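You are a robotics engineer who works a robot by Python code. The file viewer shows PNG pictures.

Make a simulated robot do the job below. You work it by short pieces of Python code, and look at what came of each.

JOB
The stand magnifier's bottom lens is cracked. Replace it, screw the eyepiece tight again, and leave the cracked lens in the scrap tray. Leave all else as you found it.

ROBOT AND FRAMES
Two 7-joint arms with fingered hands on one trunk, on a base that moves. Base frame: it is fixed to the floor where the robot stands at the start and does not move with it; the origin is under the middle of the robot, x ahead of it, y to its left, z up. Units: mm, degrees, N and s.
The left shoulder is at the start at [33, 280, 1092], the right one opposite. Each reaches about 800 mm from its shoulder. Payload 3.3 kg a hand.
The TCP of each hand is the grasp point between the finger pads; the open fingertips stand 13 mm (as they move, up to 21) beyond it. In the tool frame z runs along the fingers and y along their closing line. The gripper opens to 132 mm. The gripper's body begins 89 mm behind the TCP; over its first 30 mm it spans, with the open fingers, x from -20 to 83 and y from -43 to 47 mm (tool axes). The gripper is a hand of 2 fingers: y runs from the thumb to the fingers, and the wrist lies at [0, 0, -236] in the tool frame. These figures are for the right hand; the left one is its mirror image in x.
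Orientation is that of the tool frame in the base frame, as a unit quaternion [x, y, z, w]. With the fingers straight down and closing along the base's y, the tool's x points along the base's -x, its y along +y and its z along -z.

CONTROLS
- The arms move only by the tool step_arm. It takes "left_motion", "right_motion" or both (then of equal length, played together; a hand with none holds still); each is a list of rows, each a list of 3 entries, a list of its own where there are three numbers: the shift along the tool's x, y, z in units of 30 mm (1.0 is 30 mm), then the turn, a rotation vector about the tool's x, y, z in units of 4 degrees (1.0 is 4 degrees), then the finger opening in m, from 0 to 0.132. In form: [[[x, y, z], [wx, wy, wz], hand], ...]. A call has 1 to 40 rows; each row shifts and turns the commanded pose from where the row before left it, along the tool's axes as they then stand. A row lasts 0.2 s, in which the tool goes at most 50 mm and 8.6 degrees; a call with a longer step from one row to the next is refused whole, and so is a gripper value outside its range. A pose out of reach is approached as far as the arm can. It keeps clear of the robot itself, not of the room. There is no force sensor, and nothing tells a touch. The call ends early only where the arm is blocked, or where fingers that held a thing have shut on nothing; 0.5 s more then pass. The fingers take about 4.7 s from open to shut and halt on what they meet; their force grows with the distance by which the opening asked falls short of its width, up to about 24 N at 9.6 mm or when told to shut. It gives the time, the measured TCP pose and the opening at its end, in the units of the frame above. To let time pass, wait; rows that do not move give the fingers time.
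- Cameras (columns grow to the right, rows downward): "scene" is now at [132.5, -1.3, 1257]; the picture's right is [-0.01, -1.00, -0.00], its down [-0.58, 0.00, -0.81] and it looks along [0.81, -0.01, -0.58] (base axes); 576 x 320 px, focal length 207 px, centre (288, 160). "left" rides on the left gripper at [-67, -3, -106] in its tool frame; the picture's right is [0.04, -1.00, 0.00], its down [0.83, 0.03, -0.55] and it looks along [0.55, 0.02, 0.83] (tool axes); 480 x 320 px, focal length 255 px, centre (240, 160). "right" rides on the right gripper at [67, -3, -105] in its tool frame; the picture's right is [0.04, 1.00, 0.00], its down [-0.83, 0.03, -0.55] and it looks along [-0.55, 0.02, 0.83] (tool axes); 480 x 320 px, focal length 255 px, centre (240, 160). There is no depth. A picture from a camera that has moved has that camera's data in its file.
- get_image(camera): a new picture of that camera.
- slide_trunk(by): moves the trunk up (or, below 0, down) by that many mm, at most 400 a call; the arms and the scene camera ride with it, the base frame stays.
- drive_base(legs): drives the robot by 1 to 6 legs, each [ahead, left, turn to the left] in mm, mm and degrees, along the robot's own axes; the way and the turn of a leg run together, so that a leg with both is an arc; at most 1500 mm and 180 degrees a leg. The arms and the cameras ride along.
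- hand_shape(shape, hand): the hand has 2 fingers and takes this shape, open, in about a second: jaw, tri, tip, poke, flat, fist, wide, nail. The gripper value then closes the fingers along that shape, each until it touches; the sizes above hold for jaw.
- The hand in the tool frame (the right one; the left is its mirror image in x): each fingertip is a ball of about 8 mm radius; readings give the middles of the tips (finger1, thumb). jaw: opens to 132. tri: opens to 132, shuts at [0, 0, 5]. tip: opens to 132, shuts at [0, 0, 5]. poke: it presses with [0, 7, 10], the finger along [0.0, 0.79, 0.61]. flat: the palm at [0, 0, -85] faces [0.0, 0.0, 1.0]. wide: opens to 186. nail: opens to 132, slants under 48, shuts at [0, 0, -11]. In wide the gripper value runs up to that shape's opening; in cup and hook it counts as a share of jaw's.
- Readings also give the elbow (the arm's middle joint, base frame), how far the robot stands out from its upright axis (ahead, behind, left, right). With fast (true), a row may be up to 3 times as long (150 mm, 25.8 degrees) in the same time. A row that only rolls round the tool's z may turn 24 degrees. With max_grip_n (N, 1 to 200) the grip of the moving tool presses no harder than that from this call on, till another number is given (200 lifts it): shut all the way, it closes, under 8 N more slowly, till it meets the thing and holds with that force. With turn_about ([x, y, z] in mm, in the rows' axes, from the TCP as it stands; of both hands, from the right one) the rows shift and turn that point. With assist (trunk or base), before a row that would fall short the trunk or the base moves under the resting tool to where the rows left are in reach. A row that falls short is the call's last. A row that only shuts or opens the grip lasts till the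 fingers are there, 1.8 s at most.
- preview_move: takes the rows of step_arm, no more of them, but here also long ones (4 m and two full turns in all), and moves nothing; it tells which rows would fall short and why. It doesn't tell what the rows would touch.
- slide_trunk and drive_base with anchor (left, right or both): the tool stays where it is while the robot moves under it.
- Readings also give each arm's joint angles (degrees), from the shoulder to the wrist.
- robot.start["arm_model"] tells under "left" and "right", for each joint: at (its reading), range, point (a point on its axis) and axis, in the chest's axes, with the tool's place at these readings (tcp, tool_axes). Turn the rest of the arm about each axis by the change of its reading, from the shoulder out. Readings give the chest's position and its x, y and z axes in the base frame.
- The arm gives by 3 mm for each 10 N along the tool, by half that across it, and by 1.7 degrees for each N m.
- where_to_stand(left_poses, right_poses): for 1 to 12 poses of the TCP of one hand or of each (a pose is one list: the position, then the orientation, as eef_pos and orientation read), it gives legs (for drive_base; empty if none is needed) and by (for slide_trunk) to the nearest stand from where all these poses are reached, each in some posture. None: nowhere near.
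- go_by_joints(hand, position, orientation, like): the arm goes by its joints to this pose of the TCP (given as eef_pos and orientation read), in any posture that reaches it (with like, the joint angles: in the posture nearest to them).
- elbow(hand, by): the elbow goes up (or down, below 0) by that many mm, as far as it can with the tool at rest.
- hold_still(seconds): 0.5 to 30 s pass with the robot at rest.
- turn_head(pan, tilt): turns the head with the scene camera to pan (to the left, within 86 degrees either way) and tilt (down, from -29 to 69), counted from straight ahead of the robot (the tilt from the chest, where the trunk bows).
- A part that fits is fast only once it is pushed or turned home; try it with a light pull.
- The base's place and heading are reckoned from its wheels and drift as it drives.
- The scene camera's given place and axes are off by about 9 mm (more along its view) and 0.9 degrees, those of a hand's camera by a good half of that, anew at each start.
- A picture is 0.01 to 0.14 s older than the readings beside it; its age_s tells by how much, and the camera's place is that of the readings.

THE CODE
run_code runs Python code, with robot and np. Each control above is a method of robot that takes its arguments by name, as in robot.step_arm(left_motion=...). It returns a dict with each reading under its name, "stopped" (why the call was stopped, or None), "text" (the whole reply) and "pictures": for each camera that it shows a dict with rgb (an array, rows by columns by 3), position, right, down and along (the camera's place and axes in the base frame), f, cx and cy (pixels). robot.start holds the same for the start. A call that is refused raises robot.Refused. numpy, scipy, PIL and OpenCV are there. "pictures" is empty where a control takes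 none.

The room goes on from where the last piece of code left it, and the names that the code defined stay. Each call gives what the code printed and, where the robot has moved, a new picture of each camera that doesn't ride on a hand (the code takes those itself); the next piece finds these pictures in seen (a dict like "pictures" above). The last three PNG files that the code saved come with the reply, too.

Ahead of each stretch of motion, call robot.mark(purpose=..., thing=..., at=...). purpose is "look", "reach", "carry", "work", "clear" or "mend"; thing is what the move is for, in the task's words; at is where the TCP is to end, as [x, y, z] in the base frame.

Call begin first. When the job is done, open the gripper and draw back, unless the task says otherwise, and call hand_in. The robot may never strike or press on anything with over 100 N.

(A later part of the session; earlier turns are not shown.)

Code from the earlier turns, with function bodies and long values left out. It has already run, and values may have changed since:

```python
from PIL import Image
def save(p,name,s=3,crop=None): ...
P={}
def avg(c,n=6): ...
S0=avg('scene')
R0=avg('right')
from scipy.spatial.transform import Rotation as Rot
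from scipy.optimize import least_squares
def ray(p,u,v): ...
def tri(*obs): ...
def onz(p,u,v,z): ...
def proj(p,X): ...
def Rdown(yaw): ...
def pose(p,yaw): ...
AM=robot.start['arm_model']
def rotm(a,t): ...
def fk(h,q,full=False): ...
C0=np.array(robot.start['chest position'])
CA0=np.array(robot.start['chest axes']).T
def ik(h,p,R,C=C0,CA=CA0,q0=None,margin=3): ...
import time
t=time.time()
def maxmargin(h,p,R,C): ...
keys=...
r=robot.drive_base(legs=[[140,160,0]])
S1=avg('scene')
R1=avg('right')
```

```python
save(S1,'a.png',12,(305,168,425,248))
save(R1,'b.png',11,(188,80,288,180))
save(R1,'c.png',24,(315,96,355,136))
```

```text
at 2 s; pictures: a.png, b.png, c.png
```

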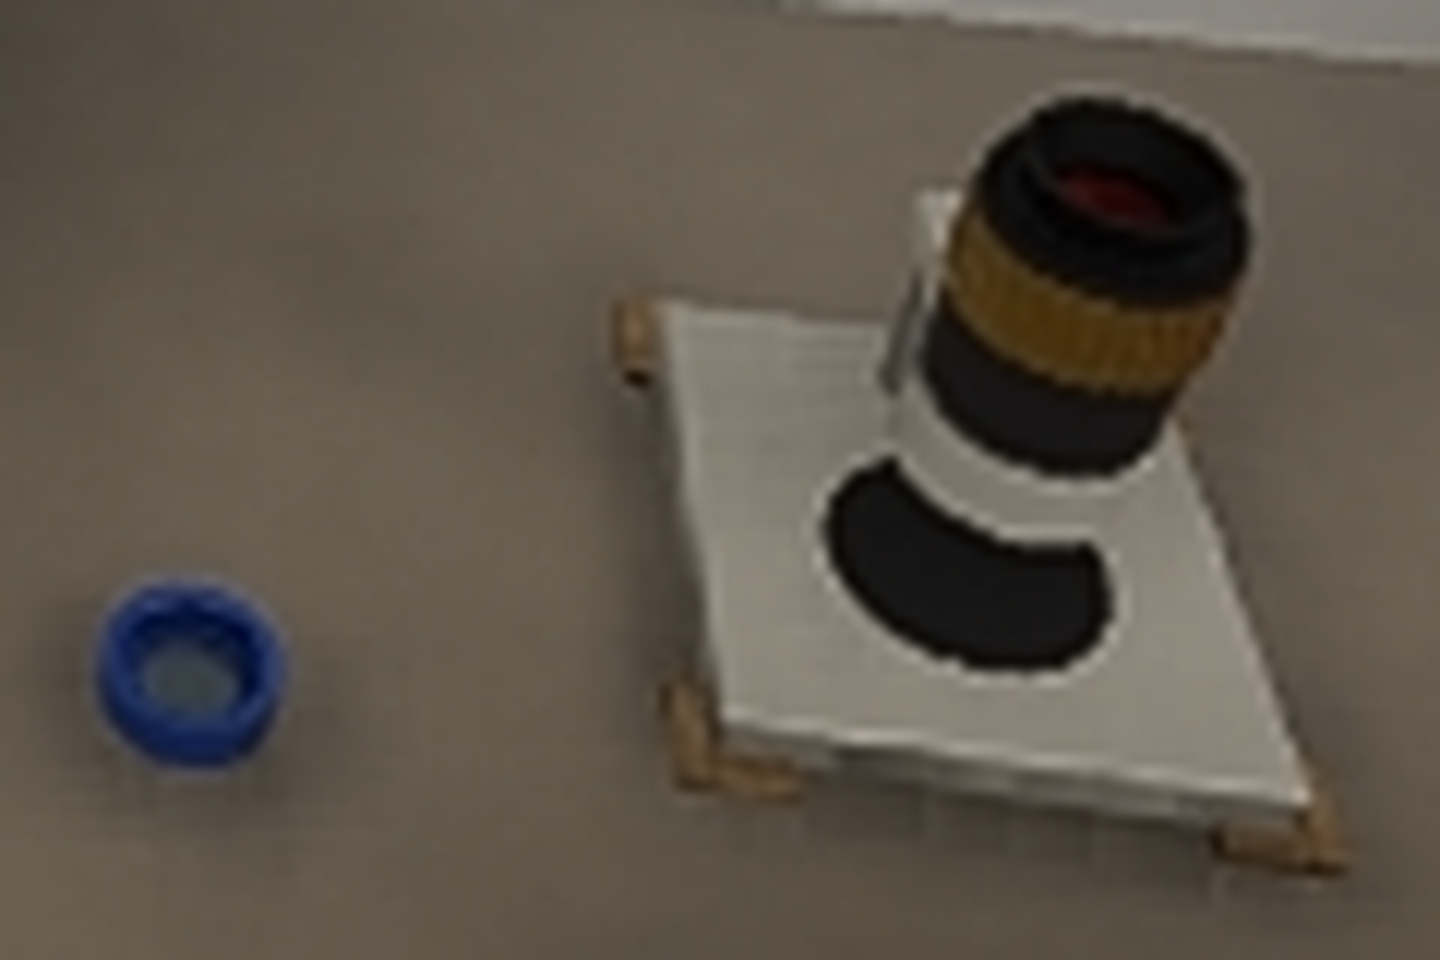

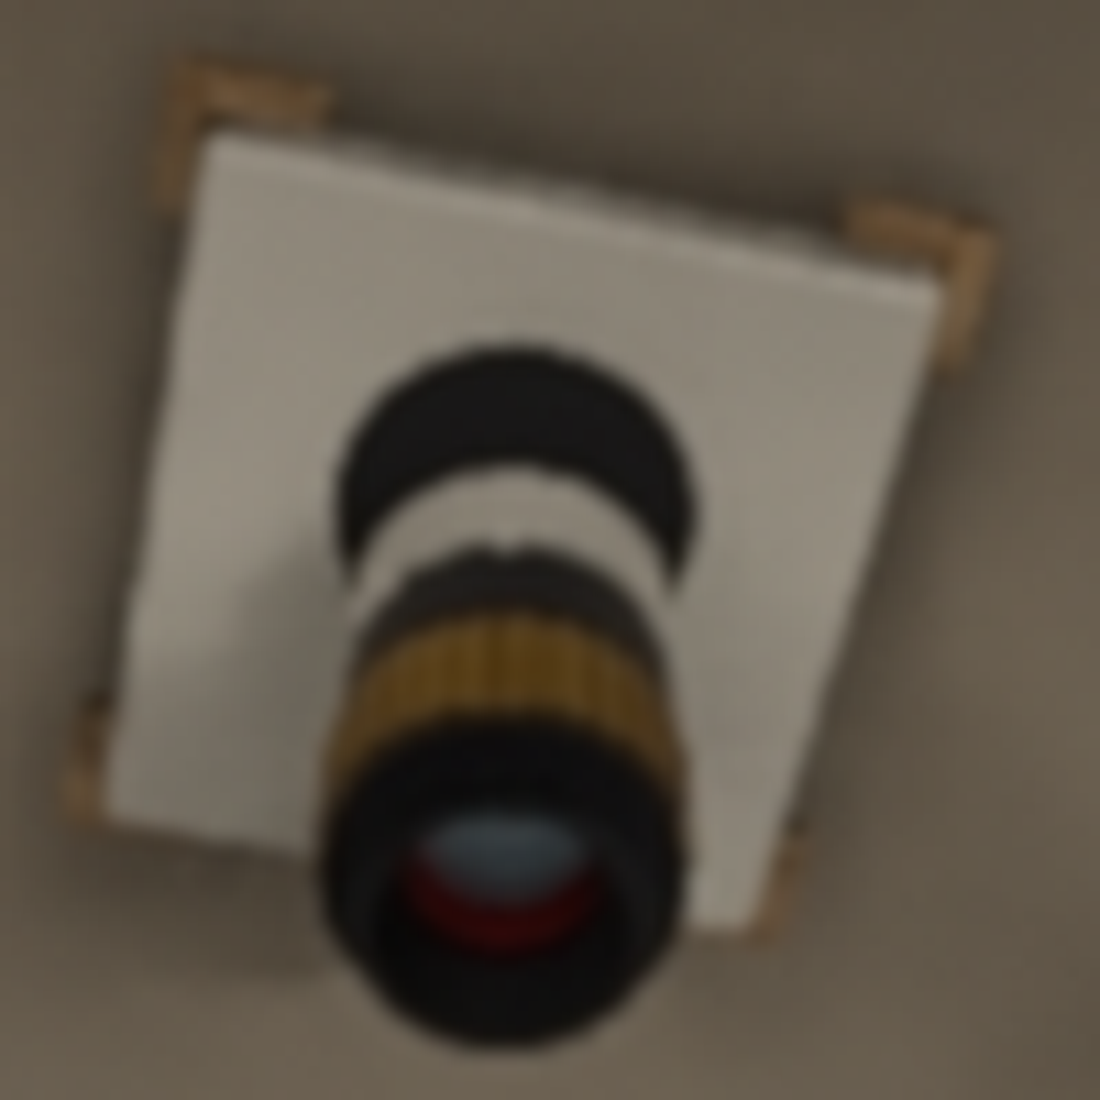

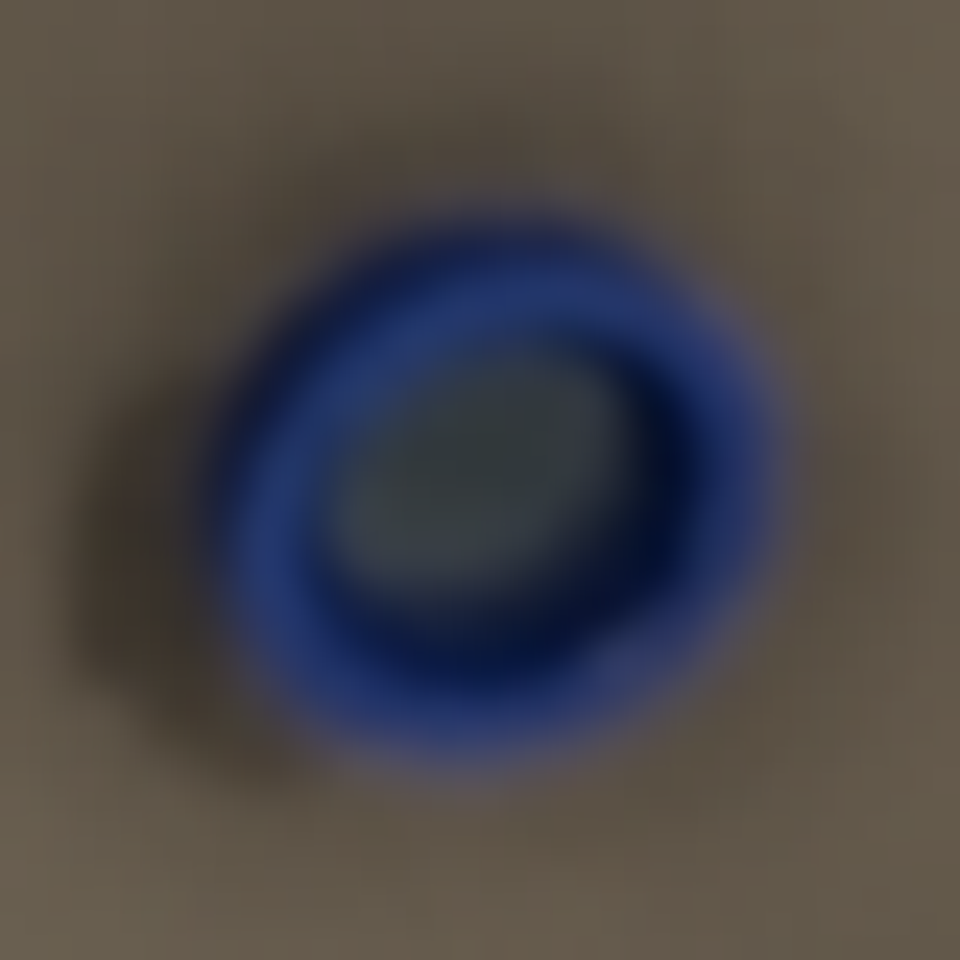

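```python
s=lambda x,y:(S1,305+x/12,168+y/12); q=lambda x,y:(R1,188+x/11,80+y/11)
for k,a,b in [('FL',s(722,718),q(943,285)),('FR',s(1313,803),q(208,135)),('BL',s(658,300),q(752,935)),('disc',s(968,560),q(517,510)),('top',s(1130,165),q(503,915)),('new',s(191,662),(R1,315+505/24,96+510/24))]:
    print(k,*tri(a,b))
print('matFL',tri((S1,738/3,733/3),(R1,1340/3,277/3)),'matBL',tri((S1,828/3,480/3),(R1,1060/3,688/3)))
print('post top back right',tri((R0,265+44.5,155+80),s(918,190)))
LAST=[r]
def cur(h='right'):
    r=LAST[-1];return np.array(r[h+'_eef_pos']),Rot.from_quat(r[h+'_orientation'])
def yawof(R):
    x=R.apply([-1,0,0]);return np.degrees(np.arctan2(x[1],x[0]))
def mkrows(p0,R0_,poses):
    rows=[];p=np.array(p0,float);R=R0_
    for (p1,R1_,g) in poses:
        d=R.inv().apply(np.array(p1)-p)/30;w=np.degrees((R.inv()*R1_).as_rotvec())/4
        rows.append([d.tolist(),w.tolist(),float(g)/1000]);p=np.array(p1,float);R=R1_
    return rows
p,R=cur()
rows=mkrows(p,R,[([593,-65,1010],Rdown(-90),70),([593,-65,950],Rdown(-90),70)]+[([593,-65,950],Rdown(a),70) for a in range(-60,230,40)]+[([593,-65,1030],Rdown(220),70)])
print(robot.preview_move(right_motion=rows)['text'])
```

```text
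FL [558.7   -6.32 871.26] [0.1, 0.1]
FR [ 542.08 -105.8   870.51] [0.6, 0.6]
BL [664.57 -23.92 873.39] [0.4, 0.4]
disc [592.76 -63.11 874.61] [0.4, 0.4]
top [593.2  -63.13 975.6 ] [0.4, 0.4]
new [570.75  89.82 873.23] [0.8, 0.8]
matFL (array([529.61, 252.33, 857.31]), [1.1, 1.1]) matBL (array([837.42, 202.47, 854.76]), [0.3, 0.3])
post top back right (array([670.13, -75.92, 898.76]), [0.8, 0.8])
every row is in reach
right fingertips at the last pose, as now bent (base frame): [[639.0, -123.0, 1026.0], [544.0, -9.0, 1026.0]]
at 2 s; pictures: scene
```

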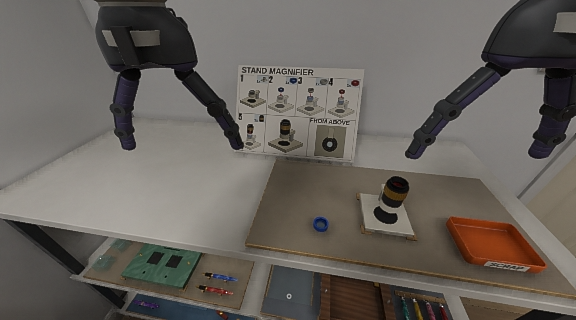

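```python
def show(r):
    p=np.array(r['right_eef_pos']);R=Rot.from_quat(r['right_orientation'])
    print('t',r['time'],'stop',r['stopped'],'p',p,'yaw %.1f'%yawof(R),'ztilt',np.degrees(R.apply([0,0,1])[:2]),'w',r['right_width'],'tips',r['right_fingertips'],'q',r['right_joint angles'],'chest',r['chest position'])
robot.mark(purpose='reach',thing='eyepiece',at=[593,-63,1010])
r=robot.slide_trunk(by=80,anchor='right');LAST.append(r);show(r)
def ease(n):
    t=np.arange(1,n+1)/n;return 0.5*t+0.5*(3*t**2-2*t**3)
p,R=cur()
tgt=np.array([593,-63,1010.])
poses=[(p+(tgt-p)*s_,Rdown(-90*s_),132+(72-132)*s_) for s_ in ease(14)]
r=robot.step_arm(right_motion=mkrows(p,R,poses));LAST.append(r);show(r);print(r['text'])
VIEWS={}
def snap(name,n=4):
    p=avg('right',n);r=LAST[-1]
    p['tp']=np.array(r['right_eef_pos']);p['tR']=Rot.from_quat(r['right_orientation']);p['tips']=np.array(r['right_fingertips']);p['w']=r['right_width'];VIEWS[name]=p;return p
R2=snap('R2');save(R2,'a.png',3);S2=avg('scene')
```

```text
t 3.9 stop None p [ 485.7  -60.9 1127.2] yaw 0.3 ztilt [-0.    0.11] w 131.8 tips [[0.2, 74.2, 4.6], [-0.3, -73.9, 5.3]] q [154.7, 22.4, -122.5, 103.4, -75.0, 54.0, 71.2] chest [152.5, 163.4, 1172.4]
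t 7.9 stop None p [ 592.1  -62.9 1013.7] yaw -89.9 ztilt [0.24 0.24] w 71.2 tips [[0.8, 42.9, 4.5], [0.6, -44.0, 4.7]] q [129.0, 17.7, -123.1, 82.9, -74.5, 37.1, 150.4] chest [153.0, 162.8, 1171.5]
time: 7.9
left_eef_pos: [525.9, 308.1, 1195.0]
left_orientation: [-0.002, 1.0, 0.001, -0.001]
left_width: 132.0
left_shape: jaw
left_fingertips: [[-0.1, 73.9, 5.8], [0.3, -75.5, 4.5]]
left_joint angles: [162.8, -5.1, -146.3, 77.4, -46.5, 81.1, -102.6]
left_elbow: [287.1, 403.3, 1435.7]
right_eef_pos: [592.1, -62.9, 1013.7]
right_orientation: [0.707, 0.708, 0.003, 0.0]
right_width: 71.2
right_shape: jaw
right_fingertips: [[0.8, 42.9, 4.5], [0.6, -44.0, 4.7]]
right_joint angles: [129.0, 17.7, -123.1, 82.9, -74.5, 37.1, 150.4]
right_elbow: [406.0, -183.6, 1334.1]
right joints allow a turn about the tool's z of: [20.0, -330.0]
trunk travel left (down, up): [-454.0, 307.0]
robot x, y, heading: [138.2, 160.6, 0.2]
stands out: [519.0, 310.0, 337.0, 421.0]
chest position: [153.0, 162.8, 1171.5]
chest axes: [[0.9993, 0.0054, -0.0358], [-0.0053, 1.0, 0.0006], [0.0358, -0.0004, 0.9994]]
head pan, tilt: [-0.4, 35.4]
at 8 s; pictures: scene, a.png
```

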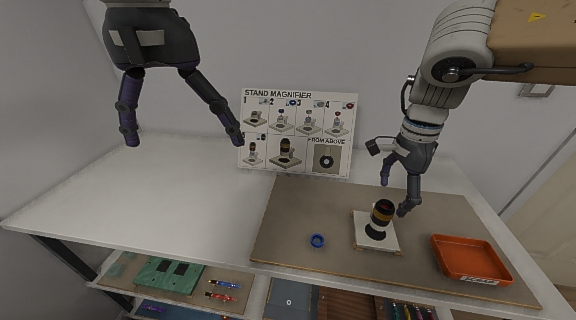

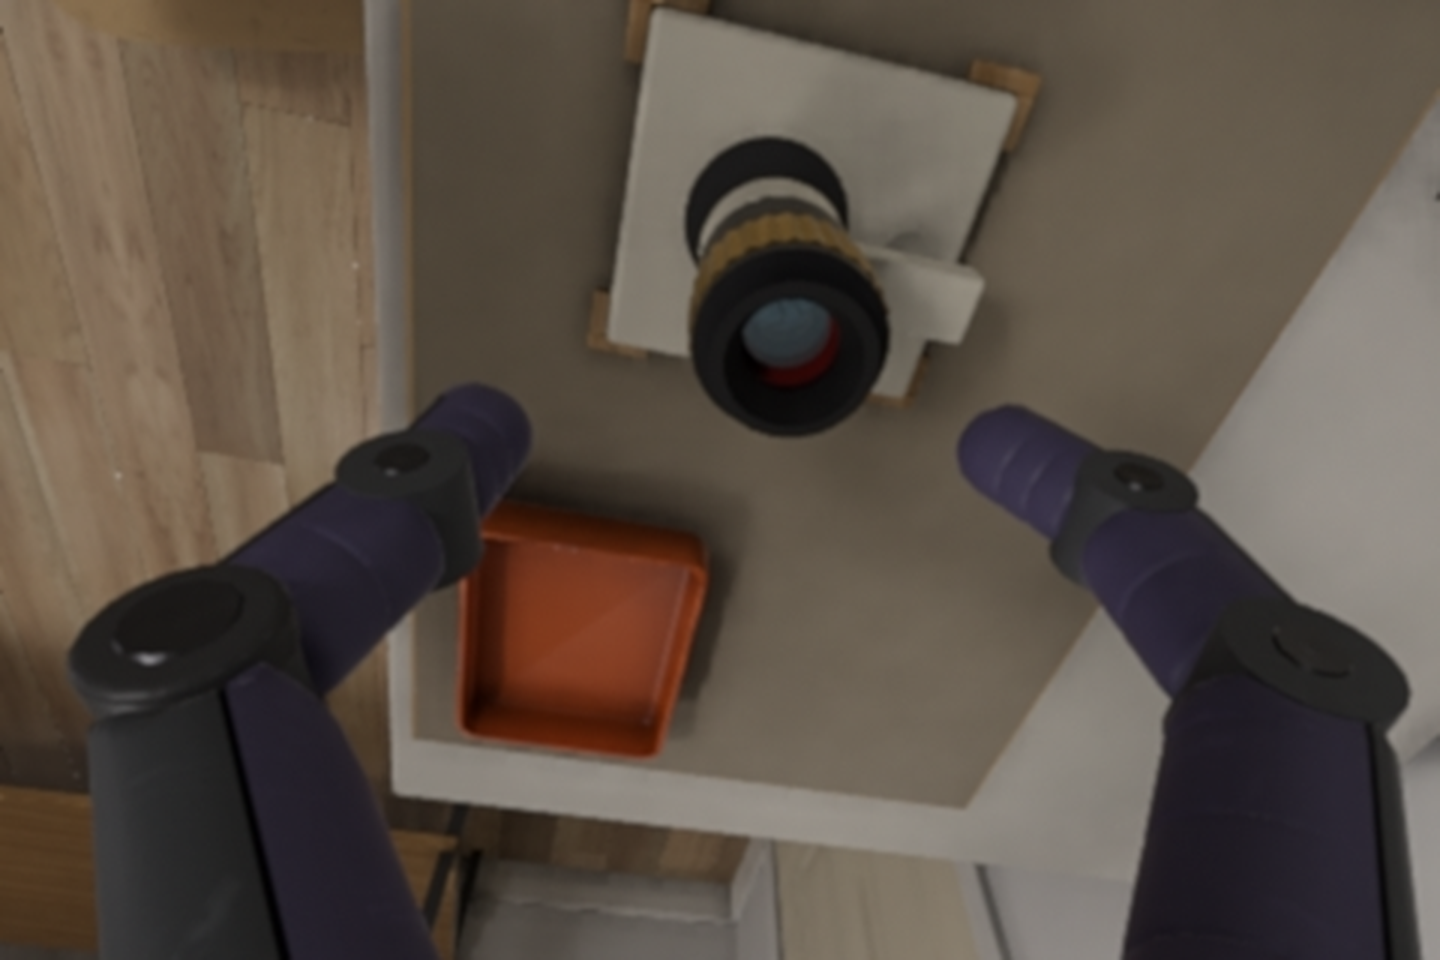

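```python
from PIL import ImageDraw
import cv2
R0['tp']=np.array(robot.start['right_eef_pos']);R0['tR']=Rot.from_quat(robot.start['right_orientation']);R0['tips']=np.array(robot.start['right_fingertips'])
R1['tp']=np.array(LAST[0]['right_eef_pos']);R1['tR']=Rot.from_quat(LAST[0]['right_orientation']);R1['tips']=np.array(LAST[0]['right_fingertips'])
for V in (R0,R1,R2):
    Ri=V['tR'].inv();print(Ri.apply(V['position']-V['tp']),[Ri.apply(V[k]).round(4).tolist() for k in('right','down','along')])
def circ(c,rad,n=72,R=None):
    a=np.linspace(0,2*np.pi,n+1);d=np.stack([np.cos(a),np.sin(a),0*a],1)*rad
    return np.array(c)+(d if R is None else R.apply(d))
def sph(V,c,rad):
    d=c-V['position'];d/=np.linalg.norm(d);u=np.cross(d,[0.3,0.5,0.1]);u/=np.linalg.norm(u);v=np.cross(d,u);a=np.linspace(0,2*np.pi,60)
    return c+rad*(np.outer(np.cos(a),u)+np.outer(np.sin(a),v))
def overlay(V,curves,name,s=3,crop=None,gamma=1.0,pts=None):
    im=Image.fromarray((255*(V['rgb']/255.)**gamma).astype(np.uint8));crop=crop or (0,0,im.width,im.height)
    im=im.crop(crop);im=im.resize((im.width*s,im.height*s),Image.BICUBIC);d=ImageDraw.Draw(im)
    cols=['lime','cyan','yellow','magenta','orange','white','red']
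    for i,c in enumerate(curves):
        uv=(proj(V,c)-crop[:2])*s;d.line([tuple(x) for x in uv],fill=cols[i%7],width=1)
    if pts is not None:
        for u in (np.array(pts)-crop[:2])*s: d.ellipse([u[0]-1.5,u[1]-1.5,u[0]+1.5,u[1]+1.5],fill='red')
    im.save(name)
overlay(R2,[sph(R2,R2['tp']+R2['tR'].apply(t),8) for t in R2['tips']]+[circ([593,-63,975],17),circ([593,-63,873],24)],'a.png',6,(120,0,380,190),0.6)
overlay(R1,[sph(R1,R1['tp']+R1['tR'].apply(t),8) for t in R1['tips']]+[circ([593,-63,975],17),circ([593,-63,873],24)],'b.png',4,(60,60,440,200),0.6)
rr=robot.get_image(camera='right');print(rr['text'])
```

```text
[  65.29   -2.4  -104.43] [[0.0399, 0.9992, -0.0022], [-0.8327, 0.0321, -0.5527], [-0.5522, 0.0239, 0.8334]]
[  67.63   -4.28 -105.91] [[0.0407, 0.9992, 0.0003], [-0.834, 0.0341, -0.5506], [-0.5502, 0.0221, 0.8347]]
[  64.75   -2.36 -104.64] [[0.0391, 0.9993, 0.0004], [-0.8325, 0.0328, -0.5531], [-0.5527, 0.0213, 0.8332]]
taken
at 8 s; pictures: a.png, b.png
```

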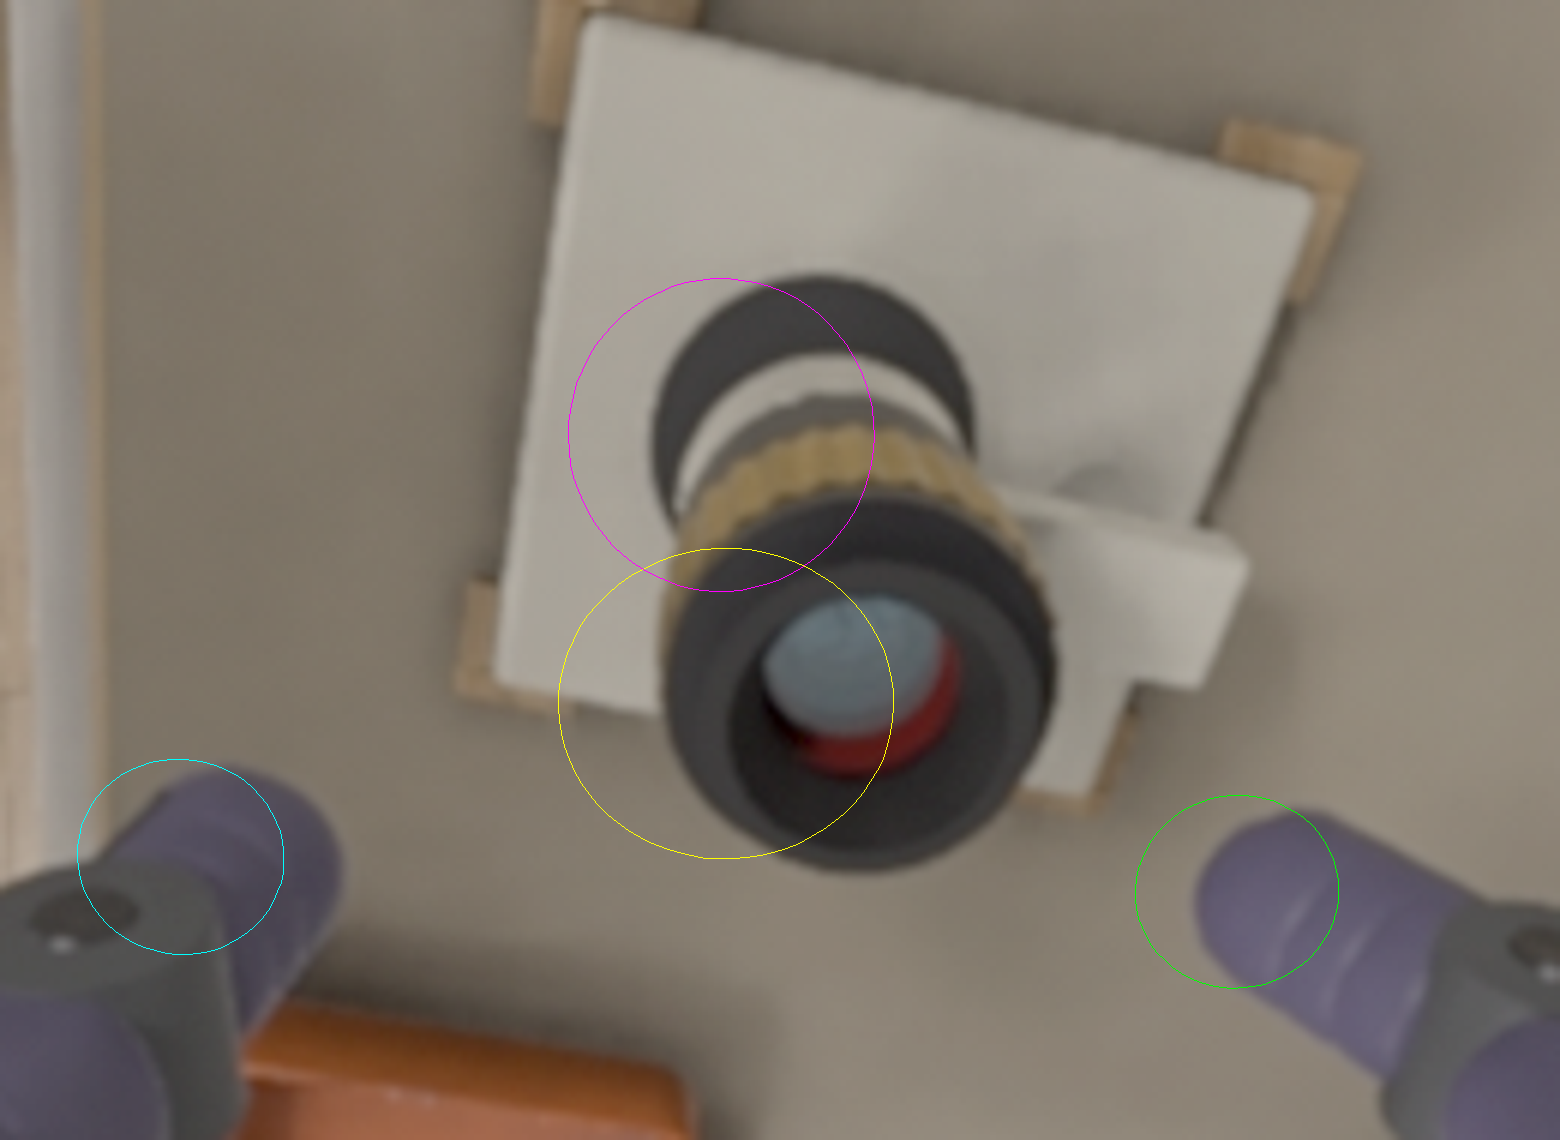

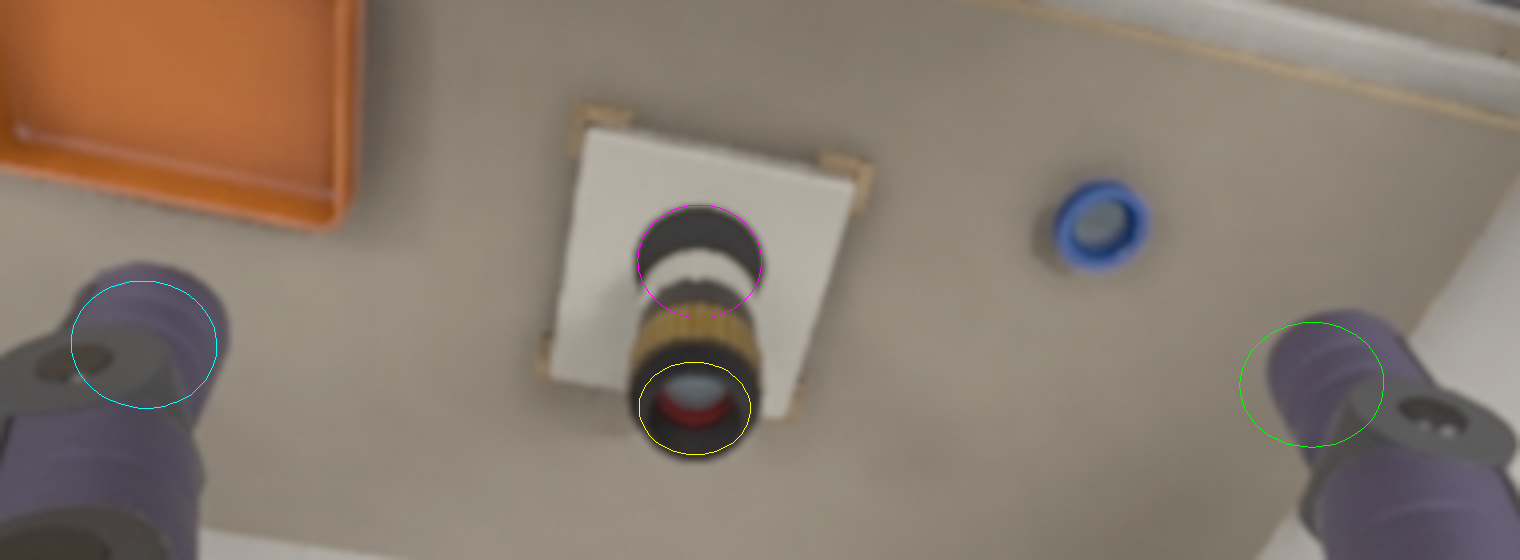

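```python
def camR(V):
    M=np.array([V['right'],V['down'],V['along']]).T;return Rot.from_matrix(M)
for A,B in((S0,R0),(S1,R1)):
    print(camR(A).inv().apply(B['position']-A['position']),np.degrees((camR(A).inv()*camR(B)).as_rotvec()),A['position'],B['position'],A['along'].tolist(),B['along'].tolist())
print(S2['position'],R2['position'])
for rr in [robot.start]+LAST:
    p,R=fk('right',rr['right_joint angles']);CA=np.array(rr['chest axes']).T
    print(np.array(rr['chest position'])+CA@p-np.array(rr['right_eef_pos']))
save(S2,'a.png',10,(295,185,435,265))
overlay(R2,[],'b.png',12,(220,35,310,155),0.5)
```

```text
[226.19 -64.61 132.31] [ -3.02  32.11 175.18] [ 132.5   -1.3 1257. ] [ 276.1 -228.5 1232.5] [0.8135, -0.0055, -0.5816] [0.5539, 0.0239, -0.8323]
[227.08 -64.29 130.02] [ -3.08  32.44 175.07] [ 275.9  163.4 1256.9] [ 418.7  -63.9 1233.5] [0.8132, -0.0012, -0.5819] [0.5501, 0.0271, -0.8347]
[ 265.9  162.4 1337.2] [ 589.2    1.4 1118.6]
[-3.96  1.31  0.93]
[-3.49 -0.89  2.64]
[-3.75  1.55  1.29]
[-4.08 -0.1   0.63]
at 8 s; pictures: a.png, b.png
```

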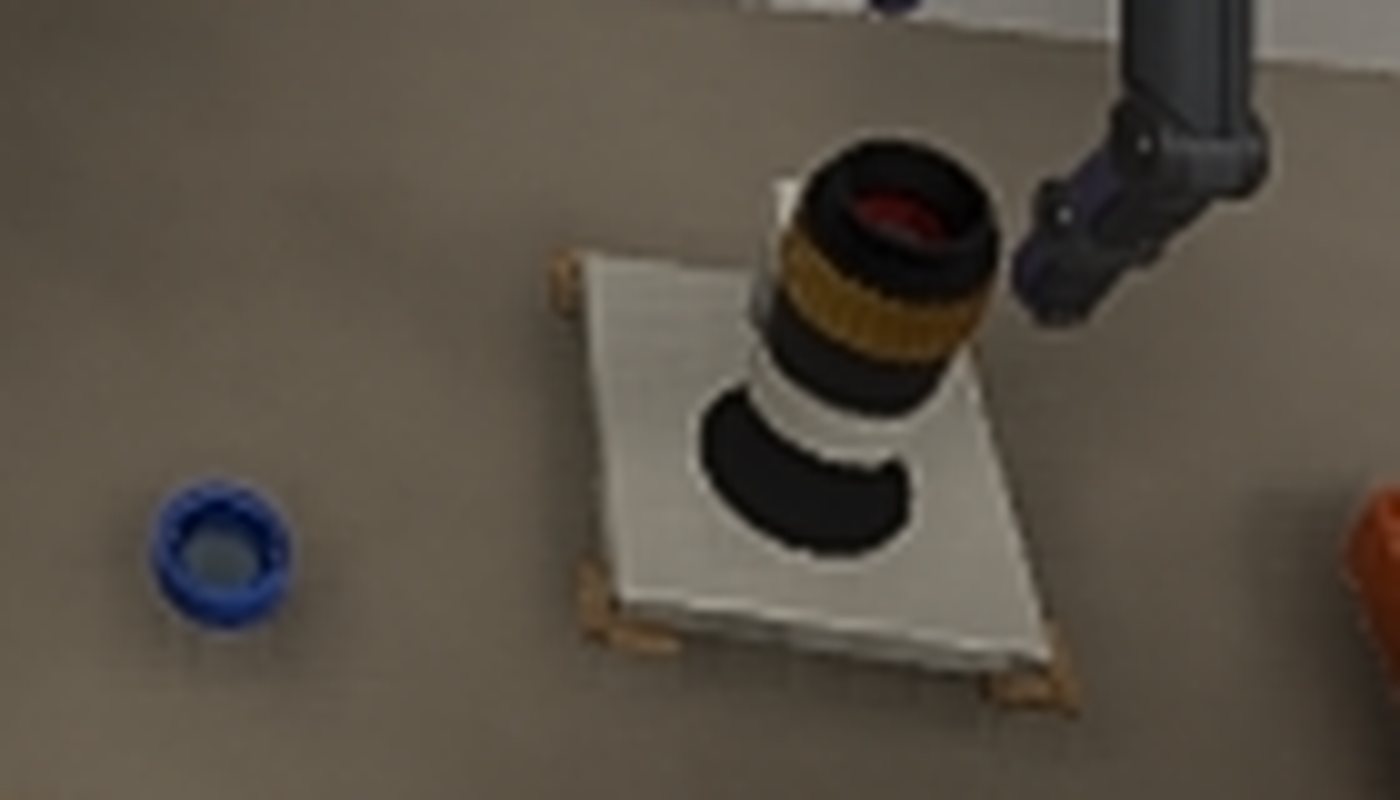

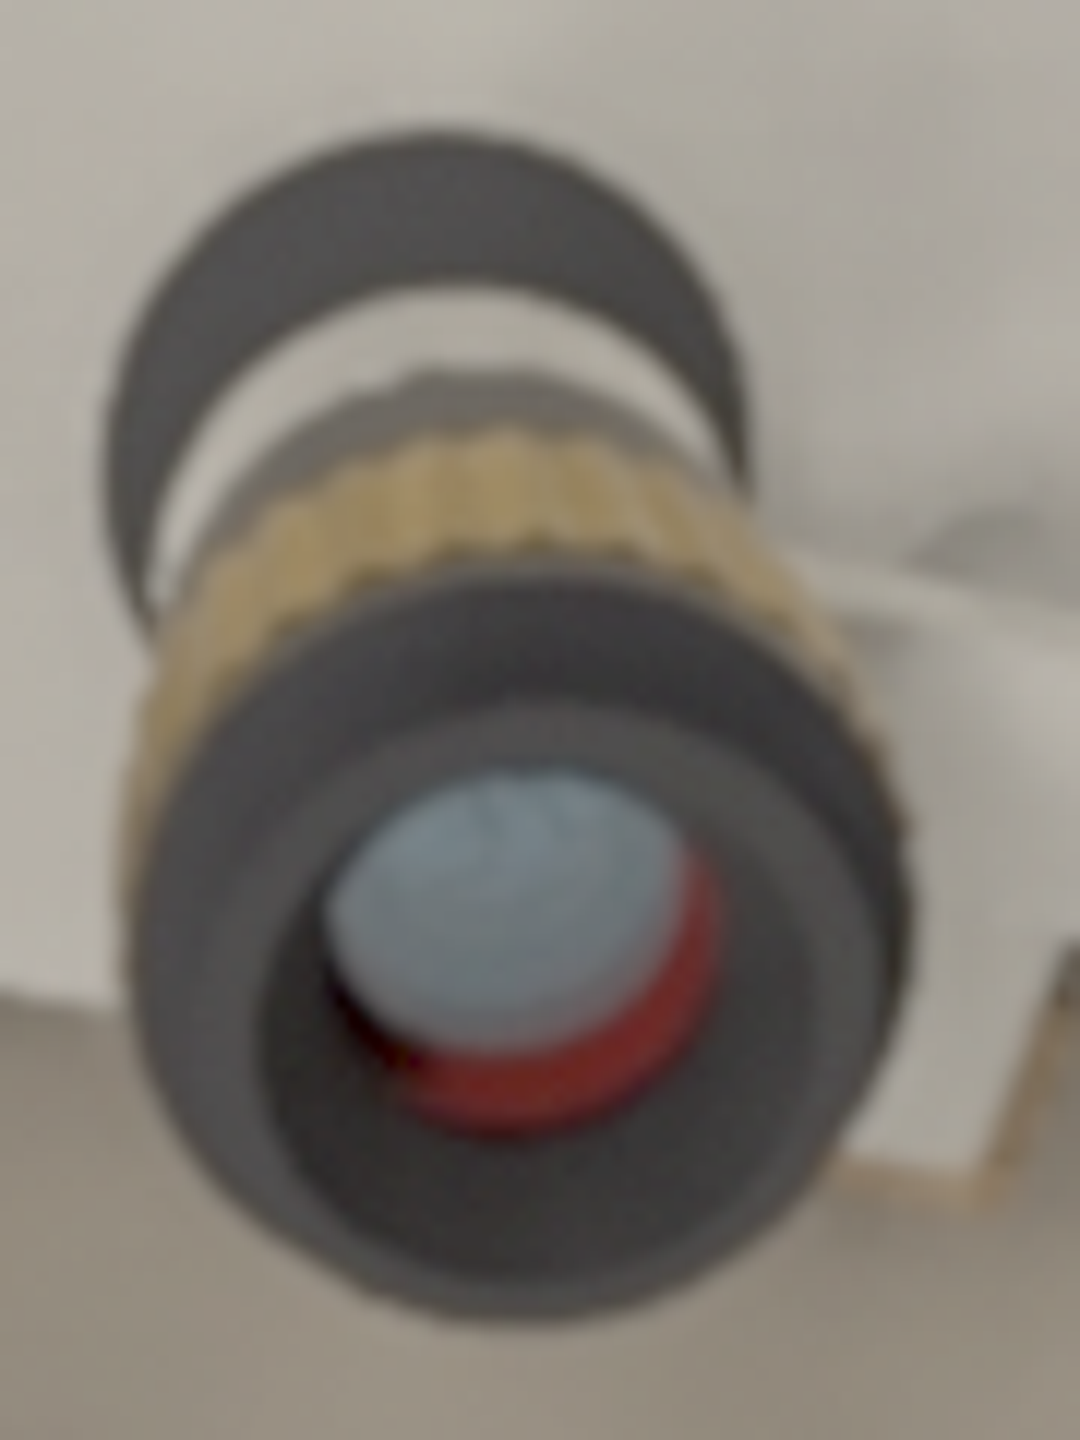

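```python
def T(p,R):
    M=np.eye(4);M[:3,:3]=R.as_matrix();M[:3,3]=p;return M
def dT(v): return T(v[:3],Rot.from_rotvec(np.radians(v[3:])))
def logT(M): return np.r_[M[:3,3],np.degrees(Rot.from_matrix(M[:3,:3]).as_rotvec())]
inv=np.linalg.inv
def camT(V): return T(V['position'],camR(V))
def withT(V,M):
    W=dict(V);W['position']=M[:3,3].copy();W['right']=M[:3,0].copy();W['down']=M[:3,1].copy();W['along']=M[:3,2].copy();return W
G0=T([66.5,-3,-105.2],Rot.from_matrix(np.array([[0.04,0.9992,-0.0005],[-0.833,0.033,-0.552],[-0.5517,0.0224,0.8338]]).T)) # nominal mount
def tcpT(V):
    A=T(V['tp'],V['tR']);B=camT(V)@inv(G0);return A@dT(logT(inv(A)@B)/2)
c6=lambda x,y:(120+x/6,y/6); s1=lambda x,y:(305+x/12,168+y/12); r1=lambda x,y:(188+x/11,80+y/11); s2=lambda x,y:(295+x/10,185+y/10)
OBS={'S0':{'FL':(290.3,184.5),'FR':(327.2,188.8),'BR':(328,164.7),'BL':(295.2,162),'disc':(310,176.2),'top':(311.9,145.7),'mFL':(580/3,591/3),'mBR':(1205/3,457/3),'mFR':(1313/3,682/3)},
'R0':{'FL':(353.8,182.3),'FR':(302,173.3),'BR':(283.5,215.5),'disc':(319.3,196.5),'top':(336.7,241.3),'mFR':(484/3,315/3),'mBR':(466/3,706/3)},
'S1':{'FL':s1(722,718),'FR':s1(1313,803),'BL':s1(658,300),'disc':s1(968,558),'top':s1(1132,165),'new':s1(191,662),'mFL':(738/3,733/3),'mBL':(828/3,480/3),'mBR':(1440/3,537/3)},
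'R1':{'FL':r1(943,285),'FR':r1(208,135),'BL':r1(752,935),'BR':r1(103,818),'disc':r1(517,510),'top':r1(503,920),'new':(315+505/24,96+510/24),'mFL':(1340/3,277/3),'mBL':(1060/3,688/3)},
'S2':{'FL':s2(620,600),'FR':s2(1053,660),'BL':s2(582,254),'disc':s2(805,465),'top':s2(908,193),'new':s2(223,545)},
'R2':{'FL':c6(588,13),'BL':c6(1319,193),'FR':c6(493,683),'BR':c6(1090,797),'disc':c6(814,445),'top':(265,120.3),'mFR':(411/3,738/3),'mBR':(967/3,808/3)}}
VV={'S0':S0,'R0':R0,'S1':S1,'R1':R1,'S2':S2,'R2':R2}
names=list(VV)
def unpack(x):
    mh,ms,od=x[:6],x[6:12],x[12:15];cams={}
    for i,n in enumerate(names):
        e=dT(x[15+6*i:21+6*i])
        M=tcpT(VV[n])@e@G0@dT(mh) if n[0]=='R' else camT(VV[n])@e@dT(ms)
        if n[1]=='0': M=dT([od[0],od[1],0,0,0,od[2]])@M
        cams[n]=withT(VV[n],M)
    g=x[51:];ax,ay,zp,zt,th,w,f_,b_,nx,ny,nz,zm=g[:12]
    n_=np.array([np.cos(np.radians(th)),np.sin(np.radians(th)),0]);t_=np.array([-n_[1],n_[0],0]);c=np.array([ax,ay,zp])
    L={'disc':c,'top':np.array([ax,ay,zt]),'FL':c-f_*n_+w*t_,'FR':c-f_*n_-w*t_,'BL':c+b_*n_+w*t_,'BR':c+b_*n_-w*t_,'new':np.array([nx,ny,nz])}
    for i,k in enumerate(['mFL','mFR','mBL','mBR']): L[k]=np.array([g[12+2*i],g[13+2*i],zm])
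    return cams,L
def res(x,usetips=True):
    cams,L=unpack(x);o=[]
    for n in names:
        for k,uv in OBS[n].items(): o+=list((proj(cams[n],L[k])[0]-uv)/(0.7 if k in('top','disc') or k[0]=='m' else 0.4))
    o+=list(x[:6]/[3,3,4,.4,.4,.4])+list(x[6:12]/[5,5,8,.6,.6,.6])+list(x[12:15]/[4,4,.5])
    for i in range(6): o+=list(x[15+6*i:21+6*i]/[.6,.6,.6,.1,.1,.1])
    return np.array(o)
x0=np.r_[np.zeros(51),593,-63,872,975,-9.5,50,44,64,571,90,872,857,530,252,428,-344,837,202,730,-395]
sol=least_squares(res,x0,loss='soft_l1');x=sol.x;sd=np.sqrt(np.diag(inv(sol.jac.T@sol.jac)))
print('cost',sol.cost,len(sol.fun));print('mh',x[:6],sd[:6]);print('ms',x[6:12]);print('od',x[12:15]);print(x[51:63],sd[51:63])
cams,L=unpack(x);G=G0@dT(x[:6]);print(G[:3,3])
for n in names: print(n,{k:(proj(cams[n],L[k])[0]-uv).round(1).tolist() for k,uv in OBS[n].items()})
overlay(withT(R2,G),[sph(withT(R2,G),t,8) for t in R2['tips']],'a.png',6,(120,0,380,190),0.6)
```

```text
cost 12.107347398196938 147
mh [-5.32  0.4   2.21 -0.36  0.06  0.12] [1.35 2.21 3.3  0.19 0.23 0.29]
ms [ 2.21 -3.7   2.11 -0.12 -0.28  0.23]
od [-0.54  0.79 -0.02]
[603.03 -67.09 863.99 969.32  -9.68  51.43  45.51  65.21 579.2   88.91 866.74 849.68] [1.07 0.93 4.39 3.98 0.36 0.5  0.62 0.8  1.72 1.87 4.75 4.62]
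[  64.74   -8.25 -103.58]
S0 {'FL': [-0.1, 0.3], 'FR': [0.2, -0.0], 'BR': [-0.3, -0.0], 'BL': [0.2, -0.3], 'disc': [-0.2, 0.1], 'top': [0.1, 0.0], 'mFL': [0.1, -0.2], 'mBR': [-0.4, 0.0], 'mFR': [0.3, -0.1]}
R0 {'FL': [0.8, 0.0], 'FR': [-0.2, 0.0], 'BR': [-0.1, 0.3], 'disc': [-0.1, -0.3], 'top': [-0.2, -0.0], 'mFR': [0.2, -0.5], 'mBR': [-0.1, 0.3]}
S1 {'FL': [0.1, 0.3], 'FR': [0.2, -0.2], 'BL': [0.0, 0.2], 'disc': [-0.4, 0.5], 'top': [-0.5, -0.1], 'new': [-0.0, -0.3], 'mFL': [-0.2, -0.3], 'mBL': [0.3, -0.1], 'mBR': [-0.3, 0.1]}
R1 {'FL': [0.3, 0.4], 'FR': [-0.1, 0.0], 'BL': [-0.3, -0.3], 'BR': [0.2, -0.0], 'disc': [-0.2, -0.0], 'top': [-0.0, 0.4], 'new': [-0.0, -0.1], 'mFL': [-0.1, -0.3], 'mBL': [0.2, -0.0]}
S2 {'FL': [-0.2, -0.4], 'FR': [0.3, -0.1], 'BL': [-0.0, 0.0], 'disc': [-0.2, 0.4], 'top': [0.2, 0.2], 'new': [-0.0, 0.2]}
R2 {'FL': [-0.2, 0.1], 'BL': [0.2, 0.1], 'FR': [0.1, -0.2], 'BR': [-0.3, -0.2], 'disc': [-0.1, 0.1], 'top': [0.1, -0.0], 'mFR': [0.5, -0.2], 'mBR': [-0.3, 0.4]}
at 8 s; pictures: a.png
```

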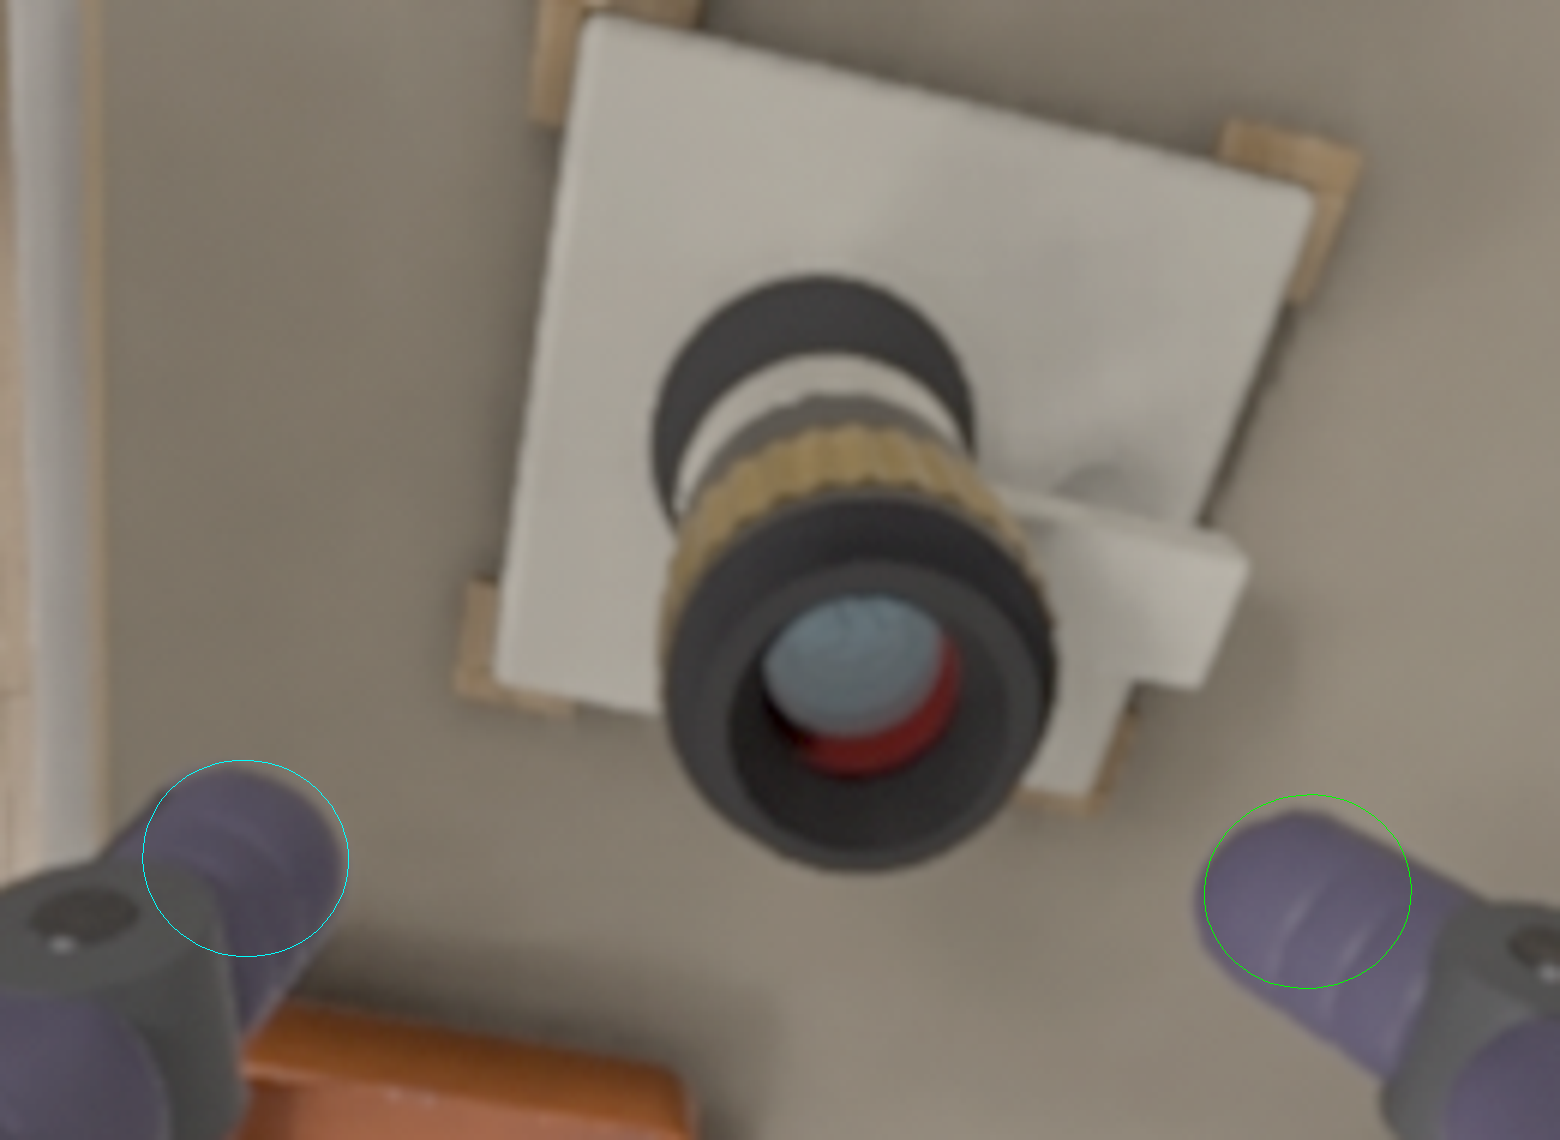

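```python
AX=np.array([603.0,-67.1])
def hitcyl(V,u,v,rad,ax=None):
    ax=AX if ax is None else ax
    o,d=ray(V,u,v);a=d[:2]@d[:2];b=2*d[:2]@(o[:2]-ax);c=(o[:2]-ax)@(o[:2]-ax)-rad**2
    t=(-b-np.sqrt(b*b-4*a*c))/2/a;return o+t*d
def raddist(V,u,v):
    o,d=ray(V,u,v);t=-(d[:2]@(o[:2]-AX))/(d[:2]@d[:2]);X=o+t*d;return np.linalg.norm(X[:2]-AX),X[2]
print('rad',raddist(cams['R2'],*c6(667,570)),raddist(cams['R2'],*c6(1020,528)),raddist(cams['S1'],*s1(922,340)),raddist(cams['S1'],*s1(1175,410)))
for k,a,b,c,rad in[('goldtop',s1(1110,300),r1(510,712),c6(860,488),22.5),('goldbot',s1(1075,385),r1(510,610),c6(850,427),22.5),('barrelbot',s1(1045,472),r1(530,545),c6(835,393),21.7),('ringbot',s1(1010,545),r1(515,463),c6(830,353),22)]:
    print(k,hitcyl(cams['S1'],*a,rad)[2].round(1),hitcyl(cams['R1'],*b,rad)[2].round(1),hitcyl(cams['R2'],*c,rad)[2].round(1))
print('arm top',tri((cams['R2'],*c6(1250,563)),(cams['S1'],*s1(918,190)),(cams['S2'],*s2(776,180))))
print('mark',hitcyl(cams['R1'],*r1(505,545),21.7))
cs=[circ([*AX,z],rr) for z,rr in[(969.3,17.3),(954,22.7),(936,22.7),(914,21.7),(897,22),(864,26)]]
overlay(cams['R2'],cs,'a.png',8,(210,35,340,155),0.6);overlay(cams['S1'],cs,'b.png',14,(355,168,425,248),0.6);overlay(cams['R0'],cs,'c.png',10,(275,165,365,255),0.6)
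```

```text
rad (np.float64(22.335789303298824), np.float64(927.8867765251646)) (np.float64(22.381300863523045), np.float64(942.8516462487987)) (np.float64(20.5633681432039), np.float64(915.4167134164472)) (np.float64(21.83417411058454), np.float64(922.5813355154354))
goldtop 957.5 960.2 962.5
goldbot 937.0 936.3 939.5
barrelbot 914.4 917.5 920.4
ringbot 894.6 894.9 899.9
arm top (array([661.08, -67.99, 910.87]), [0.2, 0.6, 0.5])
mark [581.34 -68.37 917.81]
at 8 s; pictures: a.png, b.png, c.png
```

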